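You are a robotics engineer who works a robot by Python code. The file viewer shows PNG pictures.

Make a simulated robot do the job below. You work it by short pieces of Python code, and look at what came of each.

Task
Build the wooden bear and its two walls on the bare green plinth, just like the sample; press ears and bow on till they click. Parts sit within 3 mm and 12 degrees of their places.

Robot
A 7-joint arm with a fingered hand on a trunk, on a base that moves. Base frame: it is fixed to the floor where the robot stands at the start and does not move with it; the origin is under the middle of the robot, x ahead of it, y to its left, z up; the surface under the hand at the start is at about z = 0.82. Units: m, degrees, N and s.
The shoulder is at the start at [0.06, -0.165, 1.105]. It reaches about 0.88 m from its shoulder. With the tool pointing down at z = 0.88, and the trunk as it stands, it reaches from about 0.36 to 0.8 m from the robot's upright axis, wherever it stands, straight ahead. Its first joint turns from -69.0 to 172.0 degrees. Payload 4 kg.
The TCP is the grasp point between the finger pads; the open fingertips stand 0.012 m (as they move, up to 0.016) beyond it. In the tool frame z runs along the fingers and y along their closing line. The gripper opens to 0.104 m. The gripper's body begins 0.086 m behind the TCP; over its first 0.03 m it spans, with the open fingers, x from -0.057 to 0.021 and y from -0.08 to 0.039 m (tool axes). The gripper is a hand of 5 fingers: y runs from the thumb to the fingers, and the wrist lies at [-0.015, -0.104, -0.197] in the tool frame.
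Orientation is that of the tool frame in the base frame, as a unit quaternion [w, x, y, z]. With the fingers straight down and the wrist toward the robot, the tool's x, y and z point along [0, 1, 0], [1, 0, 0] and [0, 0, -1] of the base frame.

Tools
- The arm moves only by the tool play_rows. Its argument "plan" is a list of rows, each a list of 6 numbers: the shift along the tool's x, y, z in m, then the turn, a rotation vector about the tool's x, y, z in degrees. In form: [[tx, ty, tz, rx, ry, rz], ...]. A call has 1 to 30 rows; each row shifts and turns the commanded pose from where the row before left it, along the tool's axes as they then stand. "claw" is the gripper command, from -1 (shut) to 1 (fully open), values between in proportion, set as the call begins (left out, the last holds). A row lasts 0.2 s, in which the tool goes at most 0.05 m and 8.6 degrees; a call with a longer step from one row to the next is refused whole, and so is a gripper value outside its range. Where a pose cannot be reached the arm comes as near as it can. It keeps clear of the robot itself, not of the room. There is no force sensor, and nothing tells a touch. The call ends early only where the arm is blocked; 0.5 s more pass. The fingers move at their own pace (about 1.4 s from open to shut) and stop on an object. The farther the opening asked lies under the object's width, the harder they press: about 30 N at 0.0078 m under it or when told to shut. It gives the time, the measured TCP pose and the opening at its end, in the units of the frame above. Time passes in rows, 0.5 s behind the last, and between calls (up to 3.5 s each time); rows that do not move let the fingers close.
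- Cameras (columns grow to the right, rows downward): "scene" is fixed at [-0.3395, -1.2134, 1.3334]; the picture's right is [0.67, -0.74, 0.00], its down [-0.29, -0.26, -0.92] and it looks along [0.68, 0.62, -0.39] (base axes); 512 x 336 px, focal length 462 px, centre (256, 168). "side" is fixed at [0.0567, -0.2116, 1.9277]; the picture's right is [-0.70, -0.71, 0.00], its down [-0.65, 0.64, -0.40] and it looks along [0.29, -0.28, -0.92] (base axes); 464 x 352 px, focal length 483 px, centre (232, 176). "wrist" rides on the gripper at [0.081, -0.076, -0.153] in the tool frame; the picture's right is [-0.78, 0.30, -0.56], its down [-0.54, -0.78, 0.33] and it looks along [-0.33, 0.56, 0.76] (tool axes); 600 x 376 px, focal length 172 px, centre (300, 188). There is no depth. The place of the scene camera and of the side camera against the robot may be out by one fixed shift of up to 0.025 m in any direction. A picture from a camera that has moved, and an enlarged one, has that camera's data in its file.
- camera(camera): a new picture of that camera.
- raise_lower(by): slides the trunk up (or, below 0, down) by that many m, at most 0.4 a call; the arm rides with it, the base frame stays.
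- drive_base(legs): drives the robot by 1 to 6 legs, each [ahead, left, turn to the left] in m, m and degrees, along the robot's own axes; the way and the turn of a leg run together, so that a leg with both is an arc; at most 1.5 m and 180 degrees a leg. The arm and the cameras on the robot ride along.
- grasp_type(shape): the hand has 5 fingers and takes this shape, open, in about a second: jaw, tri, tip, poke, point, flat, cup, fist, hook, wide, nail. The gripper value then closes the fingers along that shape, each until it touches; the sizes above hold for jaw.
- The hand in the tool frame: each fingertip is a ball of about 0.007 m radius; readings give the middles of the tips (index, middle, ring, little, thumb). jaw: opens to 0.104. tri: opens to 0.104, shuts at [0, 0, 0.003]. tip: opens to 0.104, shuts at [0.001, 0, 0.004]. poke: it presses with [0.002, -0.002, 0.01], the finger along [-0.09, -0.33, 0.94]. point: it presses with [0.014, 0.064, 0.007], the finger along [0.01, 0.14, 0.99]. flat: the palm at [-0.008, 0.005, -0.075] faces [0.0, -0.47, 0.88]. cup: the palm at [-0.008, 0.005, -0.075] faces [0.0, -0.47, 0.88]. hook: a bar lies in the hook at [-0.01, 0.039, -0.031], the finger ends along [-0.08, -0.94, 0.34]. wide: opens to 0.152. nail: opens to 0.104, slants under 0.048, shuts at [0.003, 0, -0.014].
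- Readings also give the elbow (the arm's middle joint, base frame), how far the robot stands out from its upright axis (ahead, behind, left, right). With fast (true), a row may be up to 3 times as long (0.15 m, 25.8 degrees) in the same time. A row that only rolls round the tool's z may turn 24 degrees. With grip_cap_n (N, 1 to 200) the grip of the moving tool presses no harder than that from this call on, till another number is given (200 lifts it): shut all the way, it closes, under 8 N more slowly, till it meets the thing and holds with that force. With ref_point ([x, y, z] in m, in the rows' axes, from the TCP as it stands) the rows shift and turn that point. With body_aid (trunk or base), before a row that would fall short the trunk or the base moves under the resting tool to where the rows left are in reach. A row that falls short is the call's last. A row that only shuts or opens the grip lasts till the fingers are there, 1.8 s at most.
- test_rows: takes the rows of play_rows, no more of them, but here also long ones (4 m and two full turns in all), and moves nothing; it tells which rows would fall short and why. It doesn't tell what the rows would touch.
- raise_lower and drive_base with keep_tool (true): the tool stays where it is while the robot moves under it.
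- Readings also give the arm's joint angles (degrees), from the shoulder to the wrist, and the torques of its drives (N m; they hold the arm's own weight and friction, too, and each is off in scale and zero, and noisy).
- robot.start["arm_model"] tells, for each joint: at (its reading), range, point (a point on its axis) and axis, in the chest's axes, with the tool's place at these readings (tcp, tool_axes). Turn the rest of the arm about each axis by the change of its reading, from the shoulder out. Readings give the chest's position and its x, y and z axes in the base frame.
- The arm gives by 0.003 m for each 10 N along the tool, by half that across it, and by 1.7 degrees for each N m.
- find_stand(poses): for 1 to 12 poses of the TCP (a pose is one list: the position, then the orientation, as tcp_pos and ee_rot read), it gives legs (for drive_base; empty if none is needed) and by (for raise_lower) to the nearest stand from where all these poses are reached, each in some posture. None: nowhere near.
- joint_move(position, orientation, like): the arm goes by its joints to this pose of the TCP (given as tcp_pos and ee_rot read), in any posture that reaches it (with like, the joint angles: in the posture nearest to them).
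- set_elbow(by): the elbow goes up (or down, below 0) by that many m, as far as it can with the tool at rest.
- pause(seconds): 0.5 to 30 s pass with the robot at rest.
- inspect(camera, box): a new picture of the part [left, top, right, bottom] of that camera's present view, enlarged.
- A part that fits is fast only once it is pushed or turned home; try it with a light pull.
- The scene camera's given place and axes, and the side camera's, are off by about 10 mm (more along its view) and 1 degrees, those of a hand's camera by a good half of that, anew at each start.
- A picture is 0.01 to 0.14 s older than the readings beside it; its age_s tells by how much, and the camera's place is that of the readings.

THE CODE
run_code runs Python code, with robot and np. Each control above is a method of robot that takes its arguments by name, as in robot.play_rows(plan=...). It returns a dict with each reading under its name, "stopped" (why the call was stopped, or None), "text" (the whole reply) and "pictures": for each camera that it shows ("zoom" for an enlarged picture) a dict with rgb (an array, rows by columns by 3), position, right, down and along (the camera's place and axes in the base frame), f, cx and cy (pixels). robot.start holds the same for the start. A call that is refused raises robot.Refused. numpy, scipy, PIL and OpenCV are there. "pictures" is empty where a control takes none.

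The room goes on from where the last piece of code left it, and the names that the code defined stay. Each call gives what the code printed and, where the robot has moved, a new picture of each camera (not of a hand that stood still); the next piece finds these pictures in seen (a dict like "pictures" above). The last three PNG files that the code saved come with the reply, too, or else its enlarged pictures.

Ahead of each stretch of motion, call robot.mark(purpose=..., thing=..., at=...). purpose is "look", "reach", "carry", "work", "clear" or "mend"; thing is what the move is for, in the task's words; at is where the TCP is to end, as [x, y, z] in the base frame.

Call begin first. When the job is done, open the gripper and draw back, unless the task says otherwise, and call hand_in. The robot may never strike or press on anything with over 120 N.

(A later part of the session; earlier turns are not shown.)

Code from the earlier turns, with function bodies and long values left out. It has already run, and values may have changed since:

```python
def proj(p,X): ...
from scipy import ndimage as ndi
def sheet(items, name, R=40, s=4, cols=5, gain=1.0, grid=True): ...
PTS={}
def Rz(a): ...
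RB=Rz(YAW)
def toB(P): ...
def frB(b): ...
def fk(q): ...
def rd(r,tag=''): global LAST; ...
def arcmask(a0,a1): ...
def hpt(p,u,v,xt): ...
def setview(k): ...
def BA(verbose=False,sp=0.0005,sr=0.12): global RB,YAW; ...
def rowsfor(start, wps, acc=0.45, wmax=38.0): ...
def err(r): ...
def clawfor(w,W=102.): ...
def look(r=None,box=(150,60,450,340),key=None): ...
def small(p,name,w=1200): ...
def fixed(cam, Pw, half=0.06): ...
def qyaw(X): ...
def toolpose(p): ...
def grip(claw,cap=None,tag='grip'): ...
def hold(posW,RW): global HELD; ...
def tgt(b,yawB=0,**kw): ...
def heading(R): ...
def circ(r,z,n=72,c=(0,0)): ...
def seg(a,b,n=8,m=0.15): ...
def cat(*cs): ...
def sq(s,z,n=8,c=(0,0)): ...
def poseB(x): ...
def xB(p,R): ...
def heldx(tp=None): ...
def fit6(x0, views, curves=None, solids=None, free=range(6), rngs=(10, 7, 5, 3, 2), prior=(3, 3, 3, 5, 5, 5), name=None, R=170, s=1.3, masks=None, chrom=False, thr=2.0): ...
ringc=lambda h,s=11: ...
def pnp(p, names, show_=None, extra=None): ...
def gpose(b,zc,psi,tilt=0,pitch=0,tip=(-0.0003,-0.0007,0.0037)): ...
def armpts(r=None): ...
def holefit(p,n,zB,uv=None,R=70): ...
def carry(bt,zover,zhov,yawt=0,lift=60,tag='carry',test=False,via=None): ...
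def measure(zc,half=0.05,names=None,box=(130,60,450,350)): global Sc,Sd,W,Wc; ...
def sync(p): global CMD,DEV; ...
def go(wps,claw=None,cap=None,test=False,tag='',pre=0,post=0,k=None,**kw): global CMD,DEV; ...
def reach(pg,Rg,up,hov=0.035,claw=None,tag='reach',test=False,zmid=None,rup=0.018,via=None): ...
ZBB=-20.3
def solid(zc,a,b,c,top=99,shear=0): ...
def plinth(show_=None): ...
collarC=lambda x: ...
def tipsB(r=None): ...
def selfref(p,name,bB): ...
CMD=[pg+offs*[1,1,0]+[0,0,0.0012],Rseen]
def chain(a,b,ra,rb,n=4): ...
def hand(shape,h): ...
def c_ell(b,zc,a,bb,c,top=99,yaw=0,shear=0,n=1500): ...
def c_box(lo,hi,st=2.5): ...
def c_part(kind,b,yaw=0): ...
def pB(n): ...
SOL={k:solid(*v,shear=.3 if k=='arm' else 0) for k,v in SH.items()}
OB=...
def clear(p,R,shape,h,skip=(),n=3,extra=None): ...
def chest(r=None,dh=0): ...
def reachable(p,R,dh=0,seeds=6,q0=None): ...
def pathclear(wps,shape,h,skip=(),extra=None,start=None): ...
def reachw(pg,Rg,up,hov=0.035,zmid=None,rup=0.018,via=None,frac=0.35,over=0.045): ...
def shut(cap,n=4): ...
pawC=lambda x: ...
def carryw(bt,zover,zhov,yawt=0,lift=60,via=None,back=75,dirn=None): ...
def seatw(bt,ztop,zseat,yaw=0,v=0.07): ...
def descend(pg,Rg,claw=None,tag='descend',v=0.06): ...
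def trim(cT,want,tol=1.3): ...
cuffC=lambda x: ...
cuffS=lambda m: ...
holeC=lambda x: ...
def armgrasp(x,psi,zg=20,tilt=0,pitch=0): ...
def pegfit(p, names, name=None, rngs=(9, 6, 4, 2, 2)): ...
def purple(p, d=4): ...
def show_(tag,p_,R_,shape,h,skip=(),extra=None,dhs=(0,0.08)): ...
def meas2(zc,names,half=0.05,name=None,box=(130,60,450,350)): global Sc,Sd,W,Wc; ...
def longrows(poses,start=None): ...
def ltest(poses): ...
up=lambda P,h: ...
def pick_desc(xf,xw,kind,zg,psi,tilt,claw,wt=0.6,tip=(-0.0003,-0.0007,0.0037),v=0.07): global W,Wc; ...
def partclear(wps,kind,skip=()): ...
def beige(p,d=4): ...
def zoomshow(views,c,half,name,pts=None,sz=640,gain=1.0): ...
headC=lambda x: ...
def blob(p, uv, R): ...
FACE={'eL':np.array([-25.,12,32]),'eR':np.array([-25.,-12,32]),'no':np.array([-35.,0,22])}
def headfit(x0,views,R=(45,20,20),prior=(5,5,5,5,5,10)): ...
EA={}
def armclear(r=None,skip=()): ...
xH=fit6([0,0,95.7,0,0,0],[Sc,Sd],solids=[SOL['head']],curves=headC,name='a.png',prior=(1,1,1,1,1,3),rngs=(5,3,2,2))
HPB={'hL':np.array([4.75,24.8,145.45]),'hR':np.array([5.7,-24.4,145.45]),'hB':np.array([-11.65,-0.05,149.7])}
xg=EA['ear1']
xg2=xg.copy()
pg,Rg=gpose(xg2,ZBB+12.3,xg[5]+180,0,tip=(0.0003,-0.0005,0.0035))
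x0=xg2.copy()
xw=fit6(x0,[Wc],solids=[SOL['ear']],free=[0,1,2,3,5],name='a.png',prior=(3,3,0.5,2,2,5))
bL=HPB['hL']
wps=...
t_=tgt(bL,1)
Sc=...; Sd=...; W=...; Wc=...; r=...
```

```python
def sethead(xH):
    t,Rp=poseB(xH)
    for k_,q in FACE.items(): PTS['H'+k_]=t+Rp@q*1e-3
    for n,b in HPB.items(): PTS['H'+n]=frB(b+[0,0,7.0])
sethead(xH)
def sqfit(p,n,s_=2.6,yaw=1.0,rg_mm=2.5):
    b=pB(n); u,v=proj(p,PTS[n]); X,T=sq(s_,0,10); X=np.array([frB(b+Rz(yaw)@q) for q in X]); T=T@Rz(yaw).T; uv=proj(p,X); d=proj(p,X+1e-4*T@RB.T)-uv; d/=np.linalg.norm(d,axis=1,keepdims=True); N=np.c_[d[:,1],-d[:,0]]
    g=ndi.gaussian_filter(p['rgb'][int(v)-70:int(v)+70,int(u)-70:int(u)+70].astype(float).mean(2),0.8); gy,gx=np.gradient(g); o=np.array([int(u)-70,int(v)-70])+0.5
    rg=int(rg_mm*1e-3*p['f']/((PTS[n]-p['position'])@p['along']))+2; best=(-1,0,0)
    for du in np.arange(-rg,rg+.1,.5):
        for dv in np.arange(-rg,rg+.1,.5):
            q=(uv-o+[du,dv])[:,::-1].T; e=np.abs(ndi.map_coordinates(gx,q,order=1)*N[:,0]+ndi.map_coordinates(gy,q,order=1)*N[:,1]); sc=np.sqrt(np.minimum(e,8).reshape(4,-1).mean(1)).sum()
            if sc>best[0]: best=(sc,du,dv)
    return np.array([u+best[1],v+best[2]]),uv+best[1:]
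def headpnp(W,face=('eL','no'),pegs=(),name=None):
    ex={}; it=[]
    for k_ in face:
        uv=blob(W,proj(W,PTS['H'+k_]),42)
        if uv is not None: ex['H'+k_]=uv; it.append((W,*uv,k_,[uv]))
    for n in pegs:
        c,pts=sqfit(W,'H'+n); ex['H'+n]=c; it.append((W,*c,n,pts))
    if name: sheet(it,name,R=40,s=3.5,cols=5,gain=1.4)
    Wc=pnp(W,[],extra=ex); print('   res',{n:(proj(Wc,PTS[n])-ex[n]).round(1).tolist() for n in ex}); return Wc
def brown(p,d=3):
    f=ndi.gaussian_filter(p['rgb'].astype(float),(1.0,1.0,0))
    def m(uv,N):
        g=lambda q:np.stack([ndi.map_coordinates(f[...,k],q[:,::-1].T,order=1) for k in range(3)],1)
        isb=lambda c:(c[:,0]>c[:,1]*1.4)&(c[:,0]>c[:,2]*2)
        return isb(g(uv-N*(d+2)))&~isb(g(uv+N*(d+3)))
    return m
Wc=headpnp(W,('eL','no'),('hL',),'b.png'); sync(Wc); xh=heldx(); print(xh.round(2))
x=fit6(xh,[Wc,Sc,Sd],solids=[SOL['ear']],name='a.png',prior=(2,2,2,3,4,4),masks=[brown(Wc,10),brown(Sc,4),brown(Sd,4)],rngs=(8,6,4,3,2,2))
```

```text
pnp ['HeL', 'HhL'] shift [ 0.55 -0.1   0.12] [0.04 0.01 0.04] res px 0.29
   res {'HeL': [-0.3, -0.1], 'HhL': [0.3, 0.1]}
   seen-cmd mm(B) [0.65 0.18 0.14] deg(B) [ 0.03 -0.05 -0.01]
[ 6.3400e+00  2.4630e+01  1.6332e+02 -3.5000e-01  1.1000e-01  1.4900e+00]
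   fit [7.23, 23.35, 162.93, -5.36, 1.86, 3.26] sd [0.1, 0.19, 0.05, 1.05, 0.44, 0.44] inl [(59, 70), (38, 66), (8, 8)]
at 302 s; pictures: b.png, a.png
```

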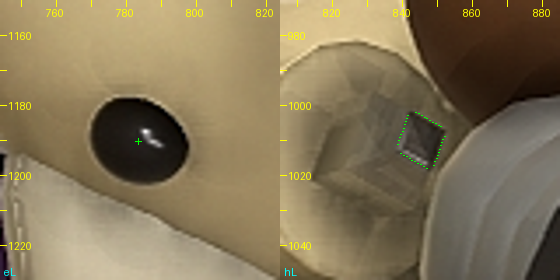

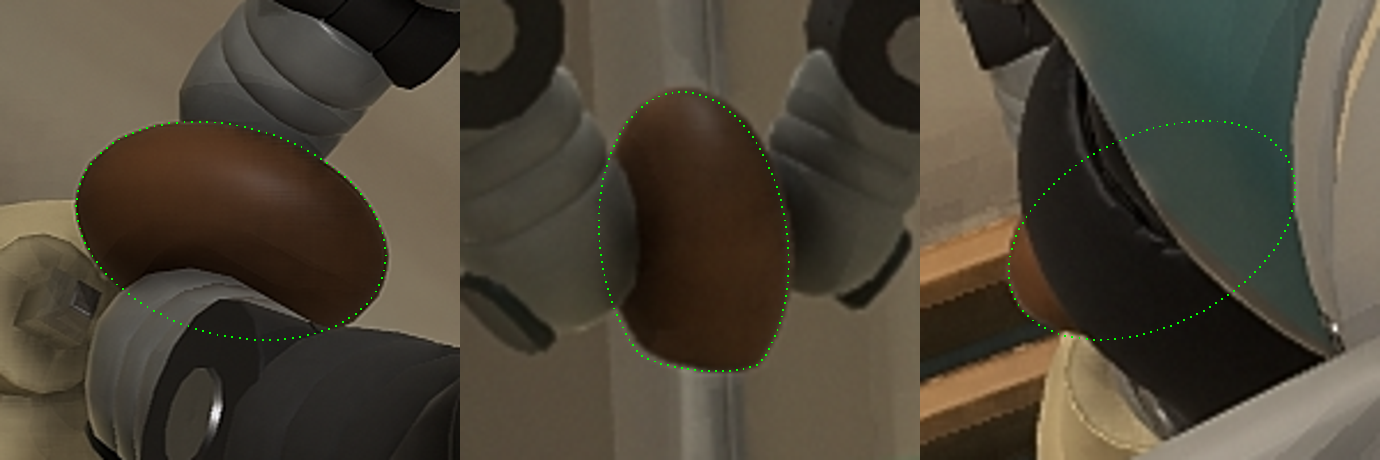

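```python
x=np.array([7.2,23.9,163.0,-2,1.8,3.2]); hold(*poseB(x))
r=go([tgt([*bL[:2],155.3],1,v=0.03)],tag='centre')
def earmeas(pegs=(),face=('eL',),c=None,name='a.png',prior=(2,2,2,1.5,3,3)):
    global W,Wc,Sc,Sd
    W=look(); Wc=headpnp(W,face,pegs,'b.png'); sync(Wc); xh=heldx(); print('   held',xh.round(2))
    Sc=fixed('scene',frB([0,0,150]),0.05); Sd=fixed('side',frB([0,0,150]),0.05)
    return fit6(xh,[Wc,Sc,Sd],solids=[SOL['ear']],name=name,prior=prior,masks=[brown(Wc,10),brown(Sc,4),brown(Sd,4)],rngs=(8,6,4,3,2,2))
x=earmeas()
zoomshow([Sc,W],frB(bL+[0,0,10]),0.025,'c.png',np.array([PTS['HhL']]),sz=520,gain=1.3)
```

```text
centre (3 rows) t 303.5 tcp [0.2695, -0.4745, 1.0293] B [  4.1  25.3 169.7] q [0.005, 0.838, 0.546, 0.022] w 0.0103 stopped None
   j [-13.4, 38.3, 3.2, 128.6, 14.2, -79.7, 44.4] elbowB [-338. -200.  275.] tq [5.5, 10.46, 5.78, 5.02, -0.4, 0.59, -0.12]
   read-cmd mm(B) [-0.6  0.5  0.9] deg(B) [ 0.32 -0.05 -0.17]
   pnp ['HeL'] shift [ 0.18  0.14 -0.06] [ 0.01 -0.01  0.  ] res px 0.01
   res {'HeL': [-0.0, -0.0]}
   seen-cmd mm(B) [-0.35 -0.12  1.23] deg(B) [ 0.29 -0.04 -0.12]
   held [ 4.4100e+00  2.4750e+01  1.5653e+02  2.9000e-01 -4.0000e-02  8.8000e-01]
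   fit [4.39, 24.6, 156.68, -0.59, -0.24, 0.04] sd [0.07, 0.2, 0.06, 1.11, 0.35, 0.3] inl [(64, 69), (66, 70), (14, 15)]
at 303 s; pictures: scene, wrist, side, b.png, a.png, c.png
```

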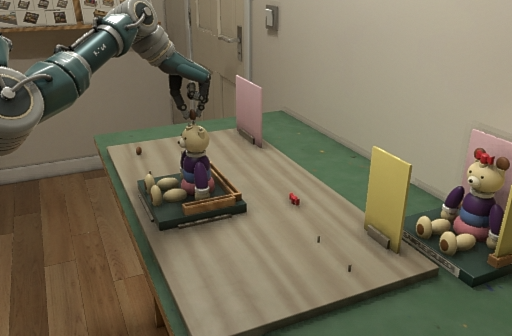

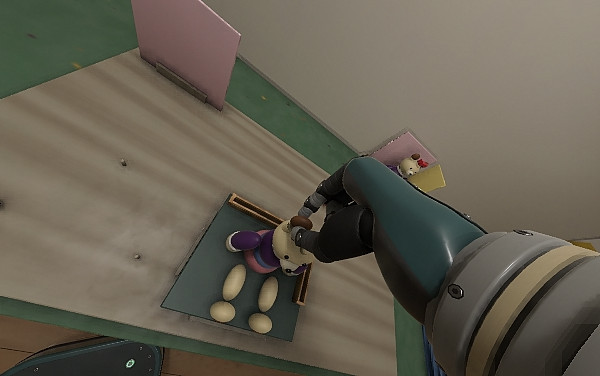

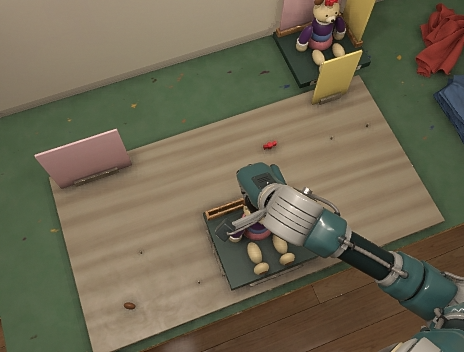

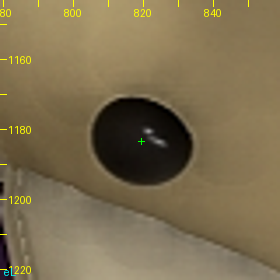

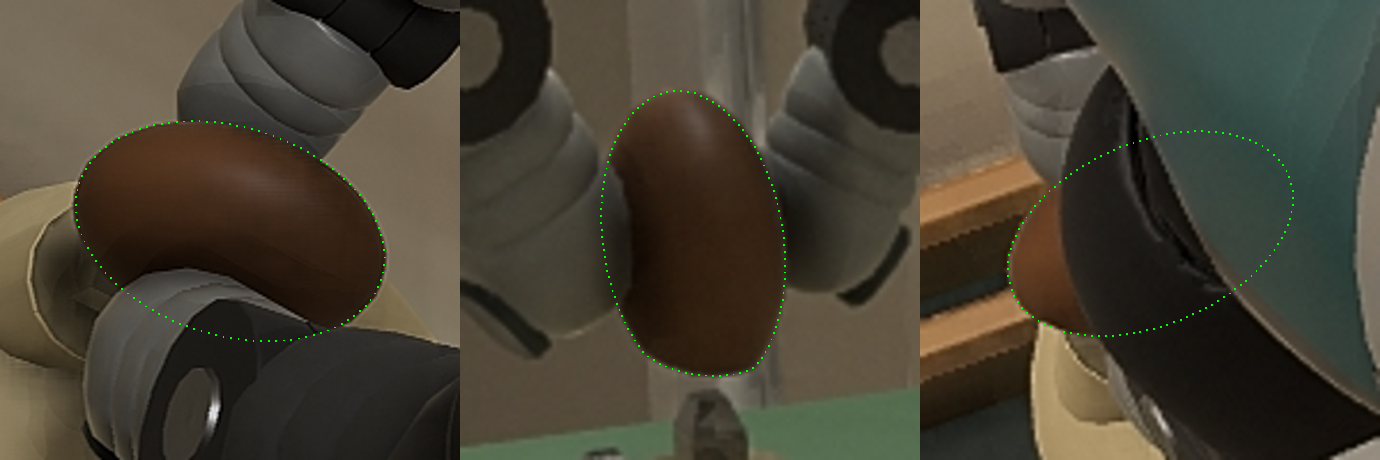

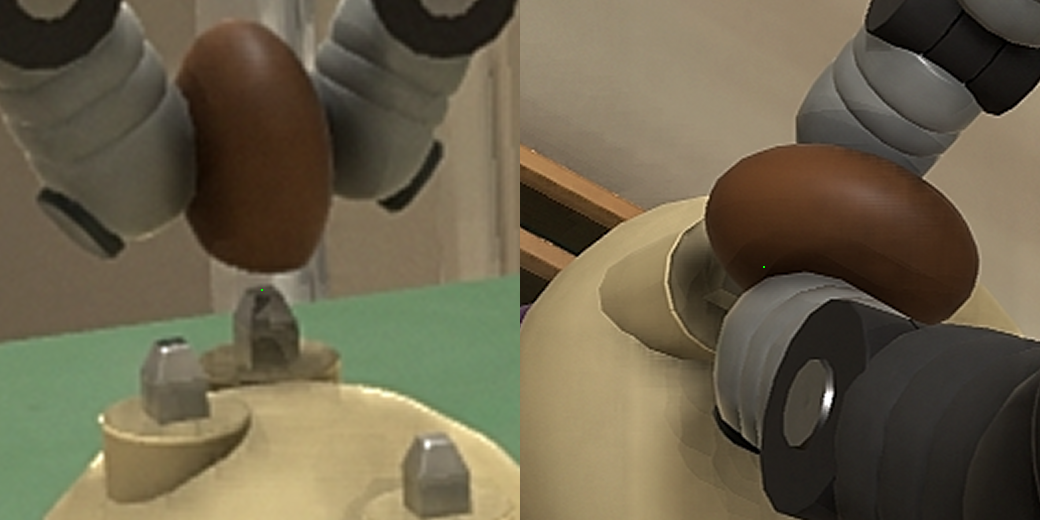

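```python
hold(*poseB(x))
r=go([tgt([*bL[:2],153.5],1,v=0.012,r=0.001),tgt([*bL[:2],148.5],1,v=0.012)],tag='thread',k=0.1)
x=earmeas()
zoomshow([Sc,W],frB(bL+[0,0,8]),0.025,'c.png',None,sz=520,gain=1.3)
```

```text
thread (4 rows) t 304.7 tcp [0.2692, -0.4749, 1.0207] B [  4.   24.8 161.1] q [-0.001, 0.834, 0.551, 0.026] w 0.0088 stopped None
   j [-14.3, 38.2, 3.5, 127.5, 15.1, -77.4, 43.7] elbowB [-340. -201.  280.] tq [5.32, 9.25, 5.61, 4.83, -0.46, 0.58, -0.1]
   read-cmd mm(B) [-0.8  0.1 -0.7] deg(B) [ 0.2   0.06 -0.26]
   pnp ['HeL'] shift [ 0.81  0.24 -0.09] [ 0.05 -0.02  0.01] res px 0.05
   res {'HeL': [-0.0, -0.1]}
   seen-cmd mm(B) [-0.41  0.22 -0.26] deg(B) [ 0.14  0.05 -0.16]
   held [4.3300e+00 2.5060e+01 1.4824e+02 1.4000e-01 5.0000e-02 8.4000e-01]
   fit [4.1, 24.84, 148.21, -0.32, -0.37, 2.09] sd [0.1, 0.18, 0.06, 0.98, 0.45, 0.33] inl [(63, 67), (61, 66), (23, 25)]
at 305 s; pictures: scene, wrist, side, b.png, a.png, c.png
```

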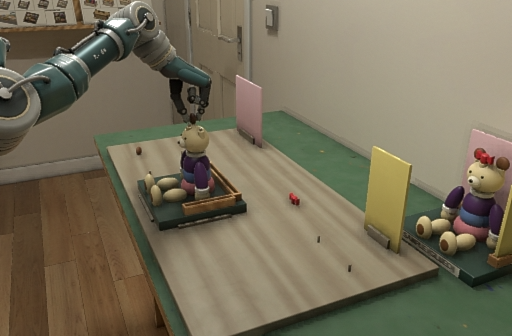

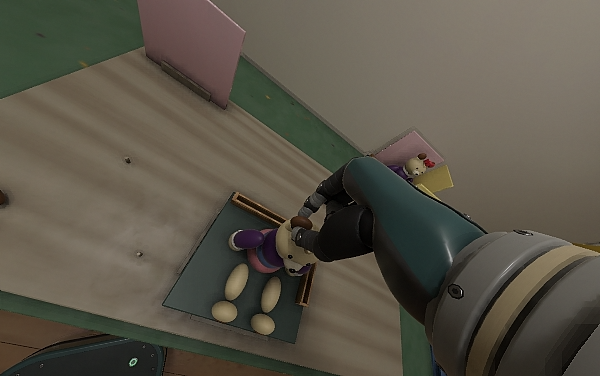

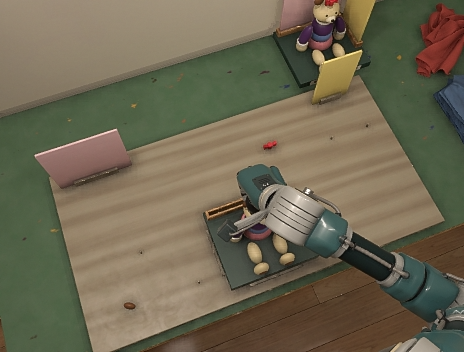

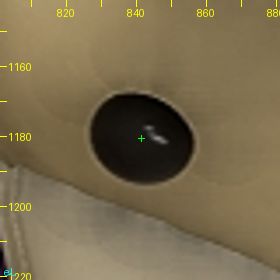

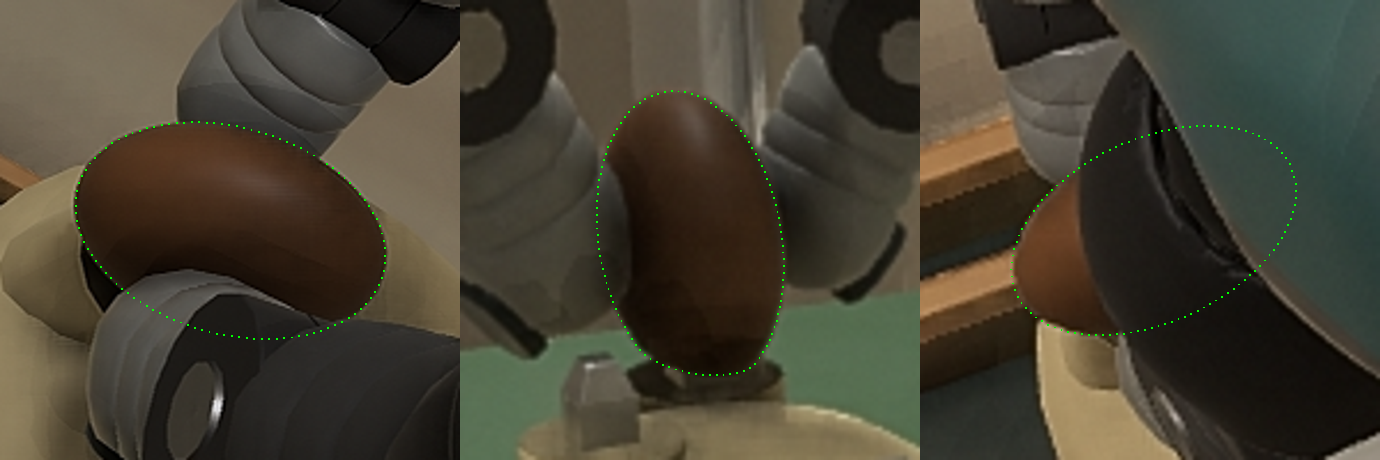

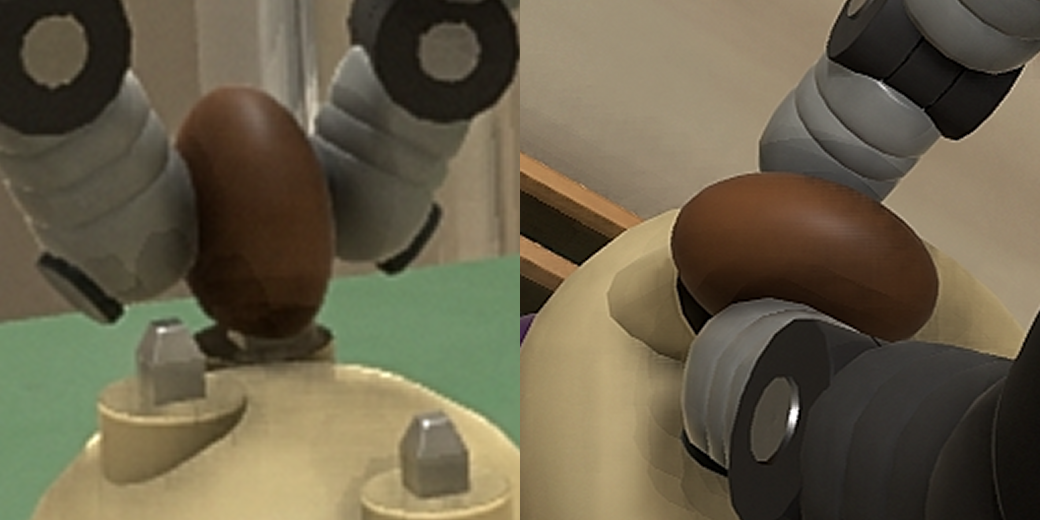

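```python
hold(*poseB(x)); T0=np.array(LAST['joint torques'])
def fext(T0,r=None):
    # rough outer force (B axes) at the TCP from the change of the joint torques
    r=r or LAST; P,A=armpts(r); J=np.cross(A,np.array(r['tcp_pos'])-P); dT=np.array(r['joint torques'])-T0; w=1/np.array([.8,.8,.5,.4,.15,.1,.06])
    return (np.linalg.lstsq(J*w[:,None],-dT*w,rcond=None)[0]@RB).round(1)
robot.mark(purpose='work',thing='ear',at=tgt(bL,1)['p'].round(4).tolist())
def press(dz,cap=None,v=0.012,pre=0,post=1,dxy=(0,0),tag='press'):
    d=RB@np.array([dxy[0],dxy[1],-dz])*1e-3
    return go([dict(p=CMD[0]+d,v=v)],tag=tag,k=0,pre=pre,post=post,cap=cap,claw=-1 if cap else None)
r=press(2.75+4.8,cap=25,pre=2,dxy=(0.4,0)); print('force',fext(T0),(np.array(r['fingertips'])*1e3).round(1)[[0,4]].tolist())
def earlook(b,x0=None,name='a.png'):
    global W,Sc,Sd
    W=look(); Sc=fixed('scene',frB([0,0,140]),0.06); Sd=fixed('side',frB([0,0,150]),0.05)
    x=fit6(np.r_[b,0,0,1] if x0 is None else x0,[Sc,Sd],solids=[SOL['ear']],name=name,prior=(2,1,3,1.5,3,3),masks=[brown(Sc,4),brown(Sd,4)],rngs=(10,8,6,4,3,2,2))
    y=fit6(xH,[Sc],solids=[SOL['head']],free=[0,2],rngs=(9,6,4,3,2),prior=(1,1,3,1,1,1))
    uv=blob(Sc,proj(Sc,PTS['Hno'])+[0,-2],22); print('   nose moved px',(uv-proj(Sc,PTS['Hno'])).round(2),' ear over head seat',round(x[2]-b[2]-(y[2]-xH[2]),2))
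    zoomshow([Sc,W],frB(b+[0,0,-5]),0.04,'c.png',None,sz=560,gain=1.3); return x,y
x,y=earlook(bL,np.r_[bL+[0,0,1],0,0,1])
```

```text
press (7 rows) t 306.2 tcp [0.27, -0.4746, 1.017] B [  4.6  25.4 157.4] q [-0.001, 0.834, 0.551, 0.025] w 0.0067 stopped None
   j [-14.6, 37.9, 3.3, 126.8, 14.6, -76.3, 43.6] elbowB [-341. -200.  277.] tq [2.06, 9.93, 4.62, 2.08, -0.34, -0.42, -0.31]
   read-cmd mm(B) [-0.1  0.5  3.4] deg(B) [-0.04  0.07 -0.1 ]
force [0.5 2.5 6.4] [[1.3, 10.0, 3.4], [-2.1, -10.4, 2.9]]
   fit [5.04, 24.21, 145.13, -1.09, 1.3, 10.35] sd [0.16, 0.32, 0.09, 1.85, 0.91, 0.52] inl [(49, 52), (20, 21)]
   fit [0.32, 0.17, 95.6, 0.1, 0.05, 1.02] sd [0.08, 0.08] inl [(56, 81)]
   nose moved px [ 0.33 -0.6 ]  ear over head seat -0.32
at 306 s; pictures: scene, wrist, side, a.png, c.png
```

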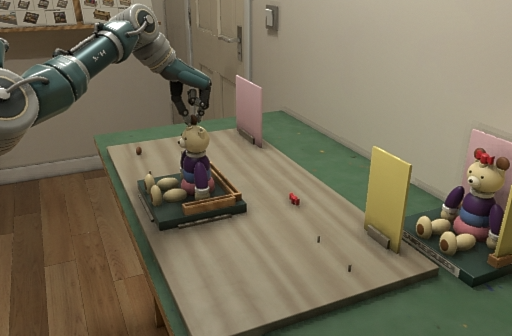

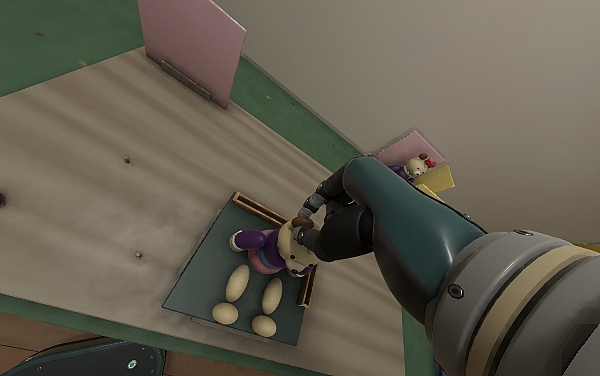

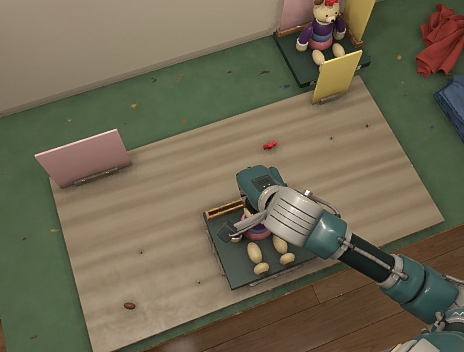

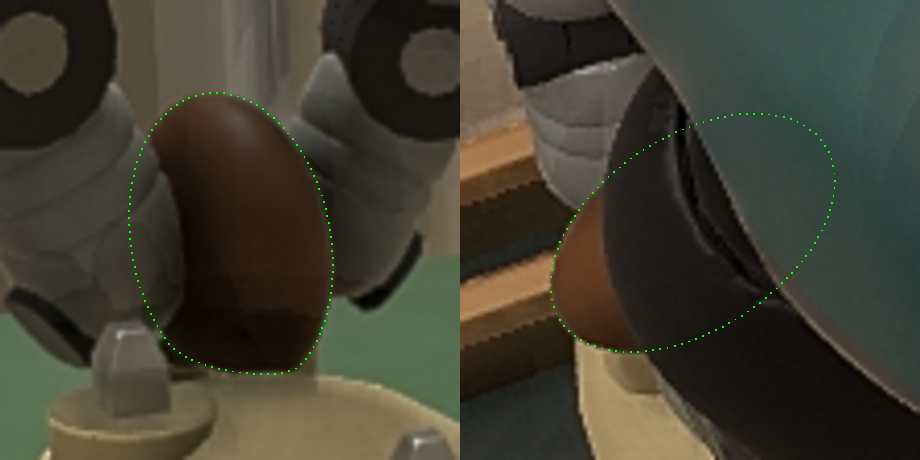

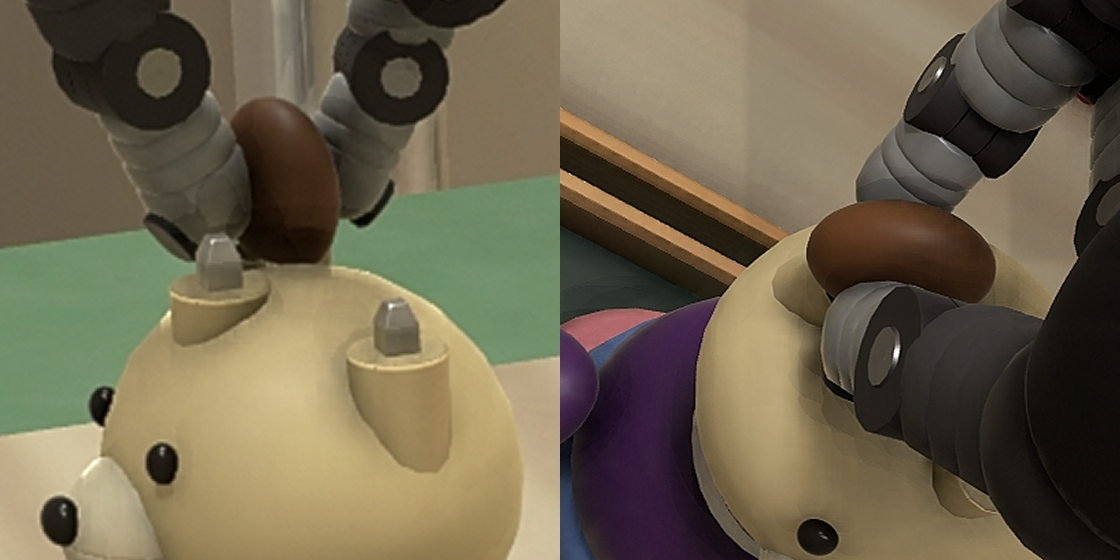

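```python
def headnow(Sc,Sd=None,name=None,x0=None):
    hc=lambda x:cat(circ(7,49.8,28,(5,-24.5)),circ(7,54.07,28,(-12,0)))
    x0=xH if x0 is None else x0
    y=fit6(x0,[Sc],solids=[SOL['head']],curves=hc,free=[0,2,3,4,5],rngs=(7,5,3,2,2),prior=(1,1,3,1,1,3),name=name); return y
y0=headnow(Sc)
def turnabout(b,deg,dz=0,**kw):
    c=frB(b); Q=Rz(deg); return dict(p=c+Q@(CMD[0]-c)+[0,0,dz*1e-3],R=Q@CMD[1],**kw)
r=go([turnabout(bL,-8.5,3.0,v=0.02)],tag='square',k=0,post=1,cap=18,claw=-1); print('force',fext(T0),(np.array(r['fingertips'])*1e3).round(1)[[0,4]].tolist())
x,y=earlook(bL,np.r_[bL+[0,0,0.3],0,0,4]); y1=headnow(Sc,name='b.png')
Wc=pnp(W,[]); xw=fit6(x,[Wc],solids=[SOL['ear']],free=[0,1,4,5],prior=(2,2,2,1.5,2,5),masks=[brown(Wc,10)])
```

```text
fit [0.64, 0.17, 95.3, 0.69, -0.25, 1.41] sd [0.13, 0.09, 0.15, 0.2, 0.34] inl [(38, 52), (44, 82)]
square (5 rows) t 307.4 tcp [0.2715, -0.4754, 1.0189] B [  6.3  25.3 159.3] q [0.005, 0.872, 0.489, 0.026] w 0.0069 stopped None
   j [-12.2, 34.1, 1.6, 127.2, 7.4, -82.2, 49.1] elbowB [-341. -182.  260.] tq [4.31, 8.34, 4.33, 3.47, -0.45, -0.21, -0.15]
   read-cmd mm(B) [1.5 0.3 2.3] deg(B) [-0.23 -0.37  0.05]
force [1.5 1.6 3.2] [[1.6, 11.0, 3.9], [-0.9, -12.1, 3.5]]
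   fit [6.64, 24.76, 145.03, -0.67, 0.7, 5.24] sd [0.25, 0.6, 0.25, 1.55, 0.78, 0.78] inl [(56, 61), (0, 0)]
   fit [-0.63, 0.17, 95.9, 0.1, 0.05, 1.02] sd [0.06, 0.06] inl [(55, 70)]
   nose moved px [-4.   -3.03]  ear over head seat -0.71
   fit [0.03, 0.17, 95.46, 0.7, -0.33, -3.18] sd [0.18, 0.09, 0.15, 0.34, 0.43] inl [(40, 52), (39, 80)]
   pnp [] shift [0. 0. 0.] [0. 0. 0.] res px None
   fit [6.31, 23.54, 145.03, -0.67, 2.92, 2.99] sd [0.11, 0.06, 0.5, 0.41] inl [(51, 67)]
at 307 s; pictures: scene, wrist, side, a.png, c.png, b.png
```

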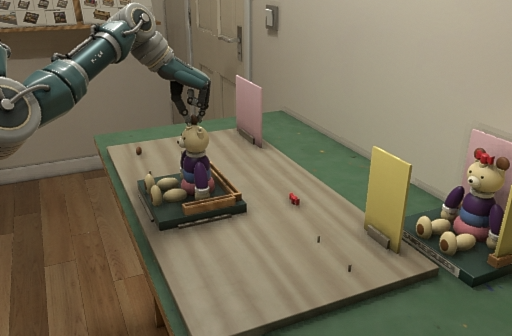

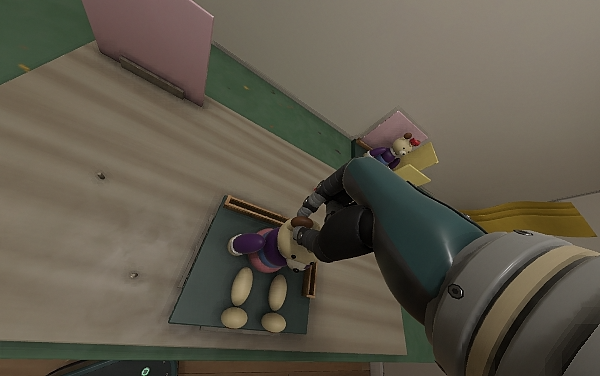

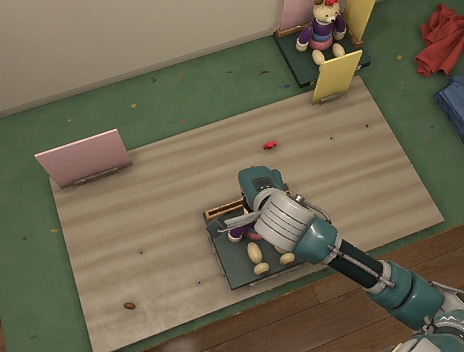

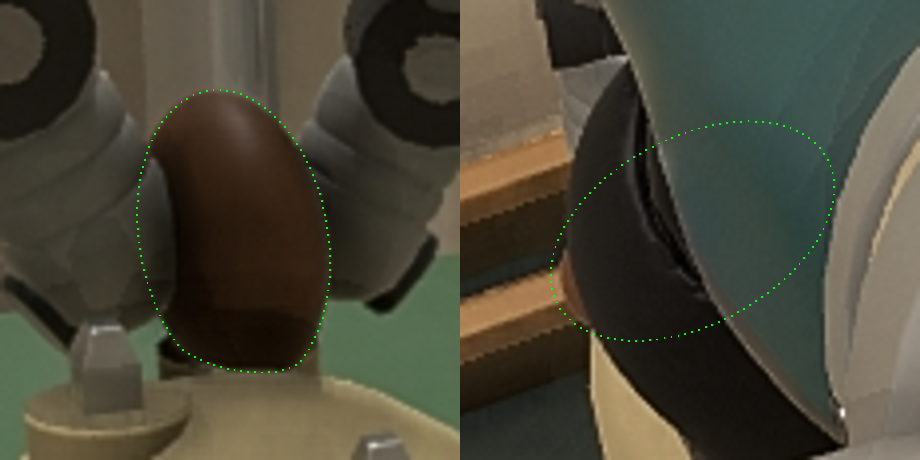

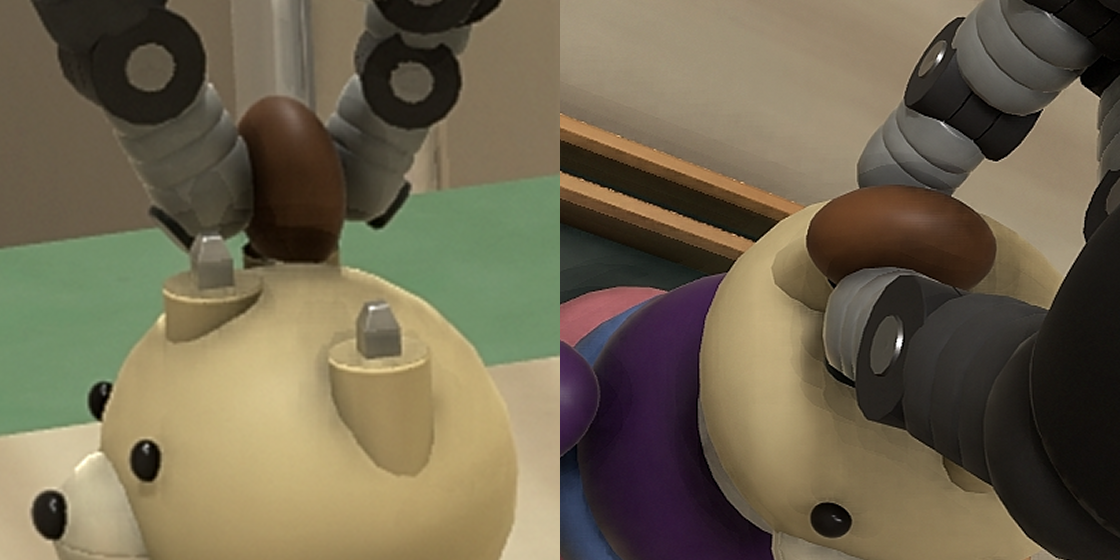

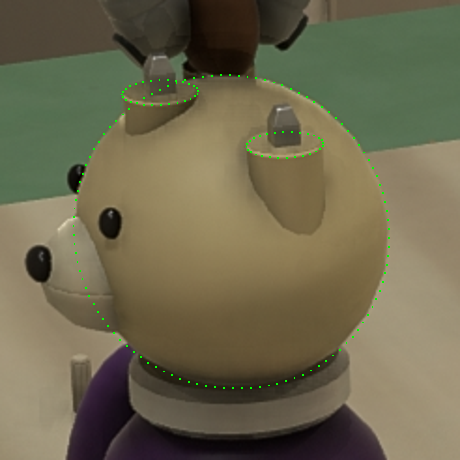

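```python
r=press(-4.0,cap=12,dxy=(-1.2,0),tag='pull',v=0.015); print('force',fext(T0),(np.array(r['fingertips'])*1e3).round(1)[[0,4]].tolist())
x,y=earlook(bL,np.r_[bL+[0,0,2],0,0,5]); y1=headnow(Sc,name='b.png',x0=np.r_[y[:3],0,0,-1])
```

```text
pull (3 rows) t 309.1 tcp [0.2682, -0.4754, 1.0185] B [  3.3  24.  158.9] q [0.005, 0.872, 0.489, 0.024] w 0.0079 stopped None
   j [-12.3, 34.0, 1.6, 127.9, 7.3, -83.1, 49.2] elbowB [-341. -182.  260.] tq [6.63, 8.63, 5.07, 5.27, -0.48, 0.63, 0.01]
   read-cmd mm(B) [-0.3 -1.  -2.1] deg(B) [-0.41 -0.23  0.05]
force [ 0.4 -0.6 -0.9] [[1.5, 11.5, 4.3], [1.4, -12.1, 3.3]]
   fit [4.08, 24.69, 146.54, -0.48, -1.78, -14.73] sd [0.33, 0.3, 0.14, 1.27, 2.0, 5.9] inl [(59, 76), (1, 2)]
   fit [-1.03, 0.17, 96.72, 0.1, 0.05, 1.02] sd [0.07, 0.07] inl [(57, 79)]
   nose moved px [-3.88 -0.01]  ear over head seat -0.02
   fit [0.42, 0.17, 96.64, 1.18, -2.82, -0.91] sd [0.15, 0.09, 0.16, 0.24, 0.38] inl [(44, 52), (48, 83)]
at 309 s; pictures: scene, wrist, side, a.png, c.png, b.png
```

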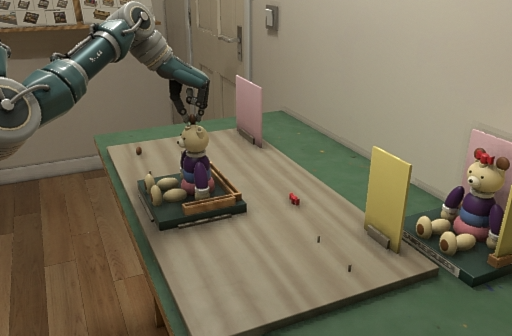

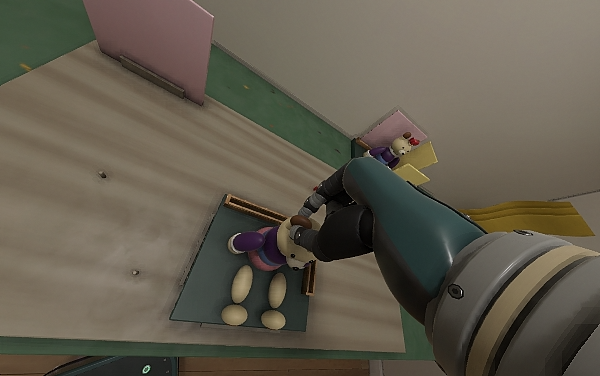

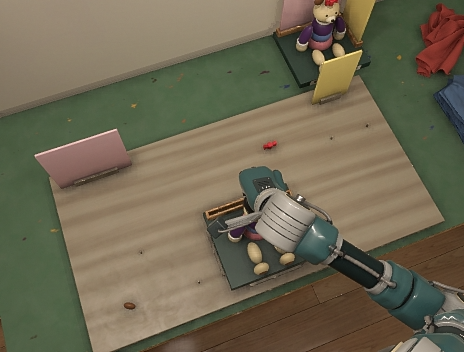

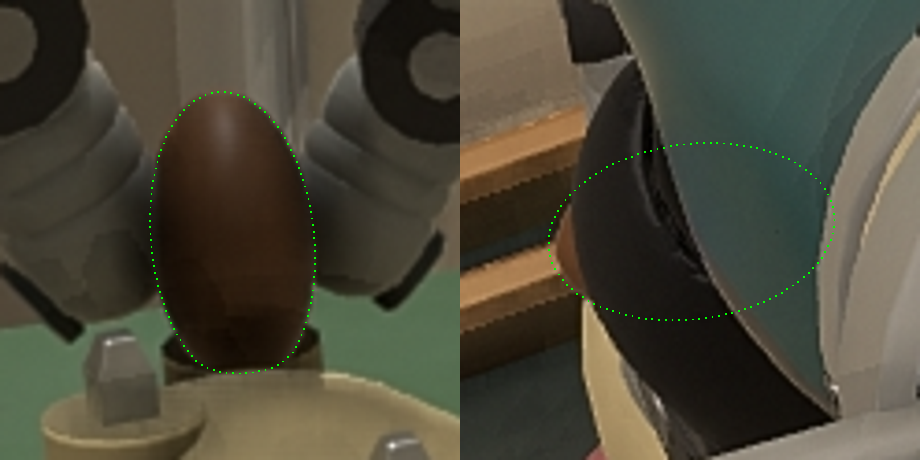

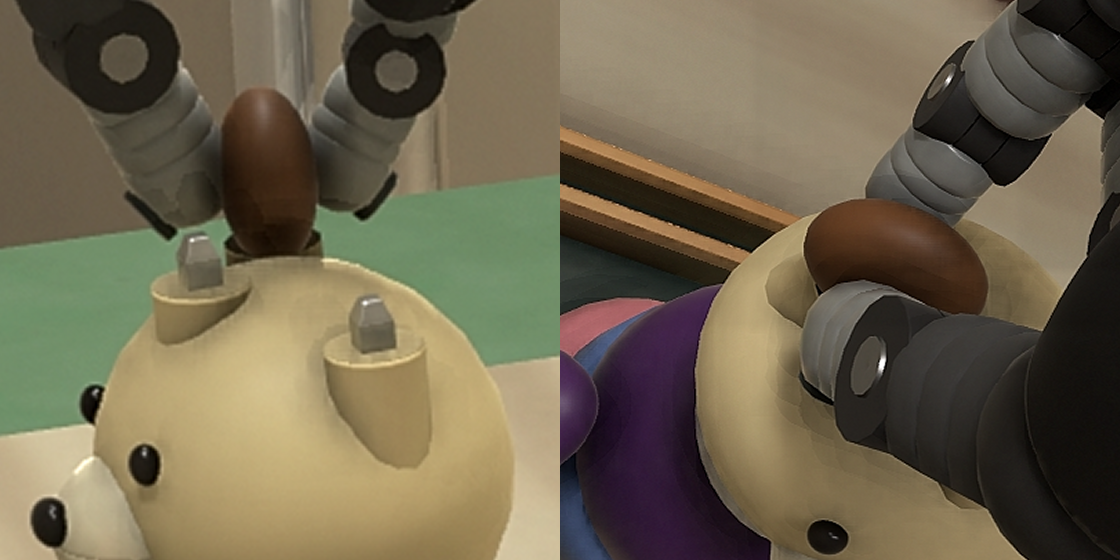

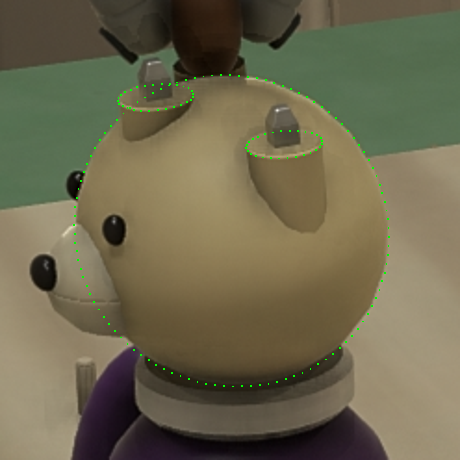

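```python
w_=turnabout(bL,7.0,3.0,v=0.02); w_['p']=w_['p']+RB@np.array([0.6e-3,0.3e-3,0])
r=go([w_],tag='pull',k=0,post=1); print('force',fext(T0),(np.array(r['fingertips'])*1e3).round(1)[[0,4]].tolist())
x,y=earlook(bL,np.r_[bL+[0,0,4],0,0,0]); y1=headnow(Sc,name='b.png',x0=np.r_[y[:3],0,0,-1])
```

```text
pull (5 rows) t 310.7 tcp [0.271, -0.4752, 1.0239] B [  5.8  25.3 164.3] q [0.002, 0.842, 0.54, 0.023] w 0.0079 stopped None
   j [-13.7, 37.6, 2.9, 127.5, 13.4, -78.6, 45.0] elbowB [-342. -195.  277.] tq [5.15, 9.2, 5.46, 4.84, -0.43, 0.64, -0.18]
   read-cmd mm(B) [1.6 0.2 0.3] deg(B) [-0.4  -0.05 -0.16]
force [-0.1 -0.1  0.2] [[1.5, 11.5, 4.3], [1.4, -12.1, 3.3]]
   fit [4.73, 25.35, 150.32, 0.34, 0.01, -6.1] sd [0.09, 0.17, 0.07, 0.91, 0.46, 0.63] inl [(71, 73), (17, 19)]
   fit [-0.18, 0.17, 96.07, 0.1, 0.05, 1.02] sd [0.07, 0.07] inl [(54, 79)]
   nose moved px [-1.14 -1.13]  ear over head seat 4.4
   fit [0.31, 0.17, 95.67, 0.69, -0.42, 0.83] sd [0.13, 0.09, 0.15, 0.2, 0.34] inl [(41, 50), (39, 77)]
at 311 s; pictures: scene, wrist, side, a.png, c.png, b.png
```

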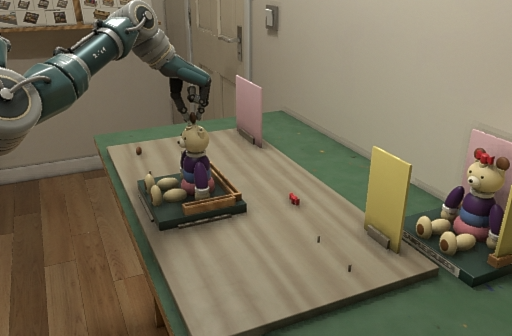

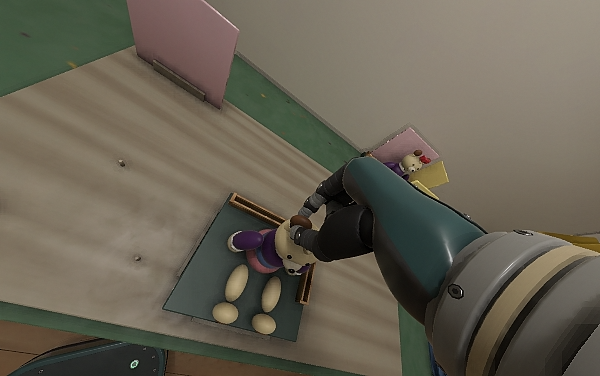

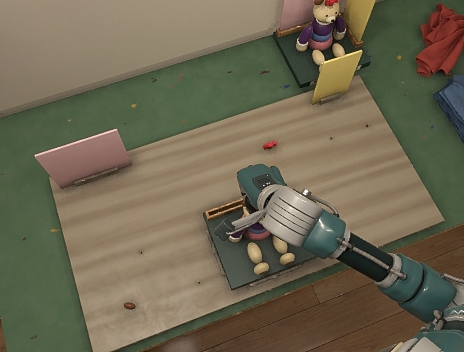

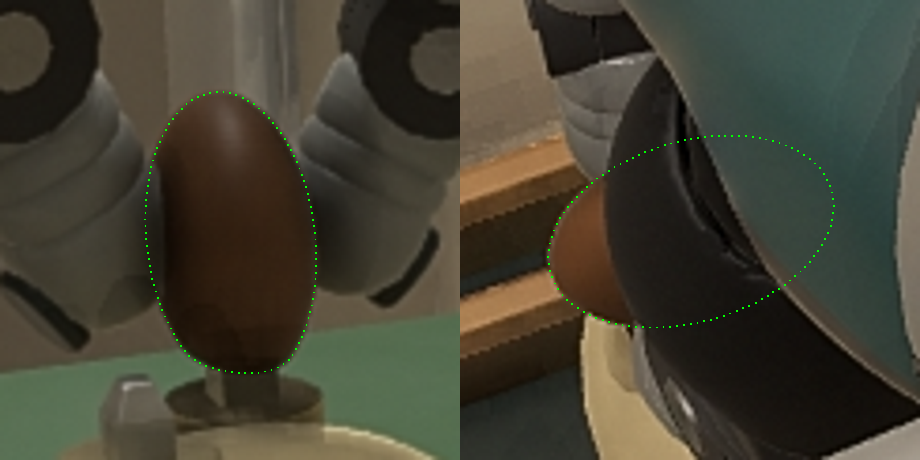

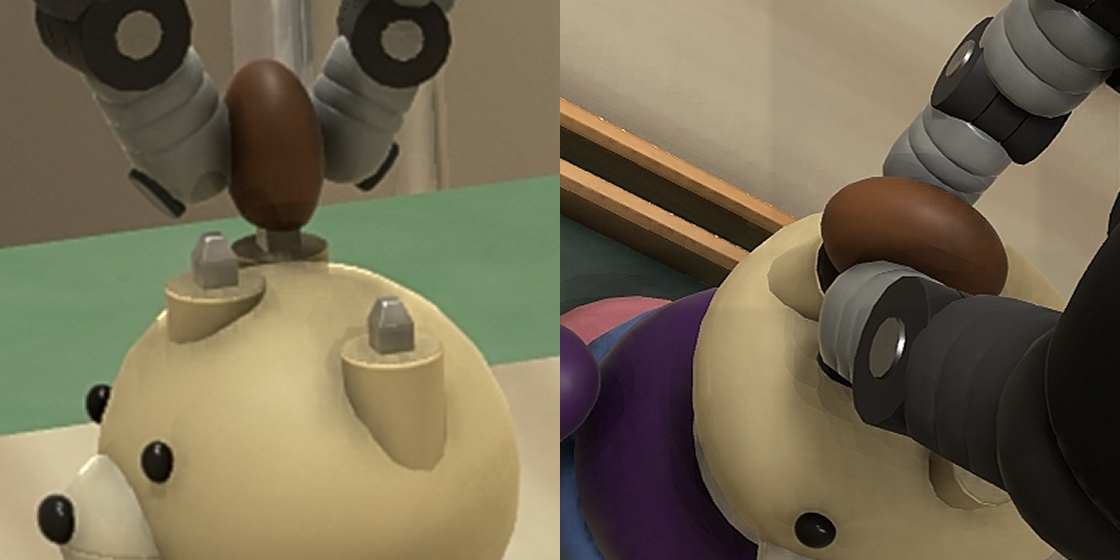

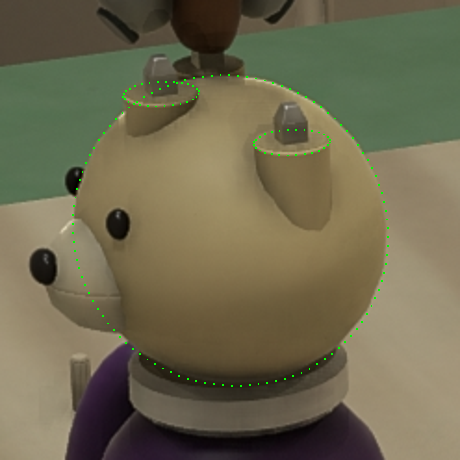

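```python
Wc=headpnp(W,('eL',)); sync(Wc); hold(*poseB(x))
robot.mark(purpose='work',thing='ear',at=tgt(bL,1)['p'].round(4).tolist())
r=go([dict(p=CMD[0]+[0,0,0.004],v=0.03,r=0.002),tgt([*bL[:2],160.5],1,v=0.04)],tag='lift clear',k=0.2)
Sc=fixed('scene',frB([0,0,140]),0.06); y1=headnow(Sc,name='c.png')
x=earmeas()
```

```text
pnp ['HeL'] shift [-0.06  0.18 -0.1 ] [-0.01 -0.01  0.  ] res px 0.02
   res {'HeL': [-0.0, 0.0]}
   seen-cmd mm(B) [ 0.61 -0.58 -0.04] deg(B) [-0.34 -0.04 -0.21]
lift clear (4 rows) t 311.9 tcp [0.2694, -0.4757, 1.0335] B [  4.5  24.2 173.9] q [0.002, 0.807, 0.59, 0.023] w 0.0079 stopped None
   j [-15.1, 41.2, 4.8, 128.2, 19.9, -75.4, 39.9] elbowB [-334. -218.  291.] tq [5.33, 9.56, 5.83, 4.93, -0.47, 0.76, -0.08]
   read-cmd mm(B) [-0.4  0.1 -0.3] deg(B) [ 0.18 -0.1  -0.06]
   fit [0.2, 0.17, 95.68, 0.66, -0.14, 0.45] sd [0.14, 0.08, 0.15, 0.26, 0.4] inl [(40, 50), (39, 79)]
   pnp ['HeL'] shift [ 0.42 -0.24  0.16] [ 0.03  0.02 -0.01] res px 0.03
   res {'HeL': [0.0, -0.0]}
   seen-cmd mm(B) [-0.22  0.02 -0.67] deg(B) [ 0.16 -0.12 -0.01]
   held [ 4.5500e+00  2.4860e+01  1.5983e+02  1.6000e-01 -1.2000e-01  9.9000e-01]
   fit [5.07, 23.77, 160.59, -2.92, -2.55, 4.31] sd [0.11, 0.27, 0.08, 1.41, 0.51, 0.52] inl [(50, 62), (36, 62), (15, 26)]
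at 312 s; pictures: scene, wrist, side, c.png, b.png, a.png
```

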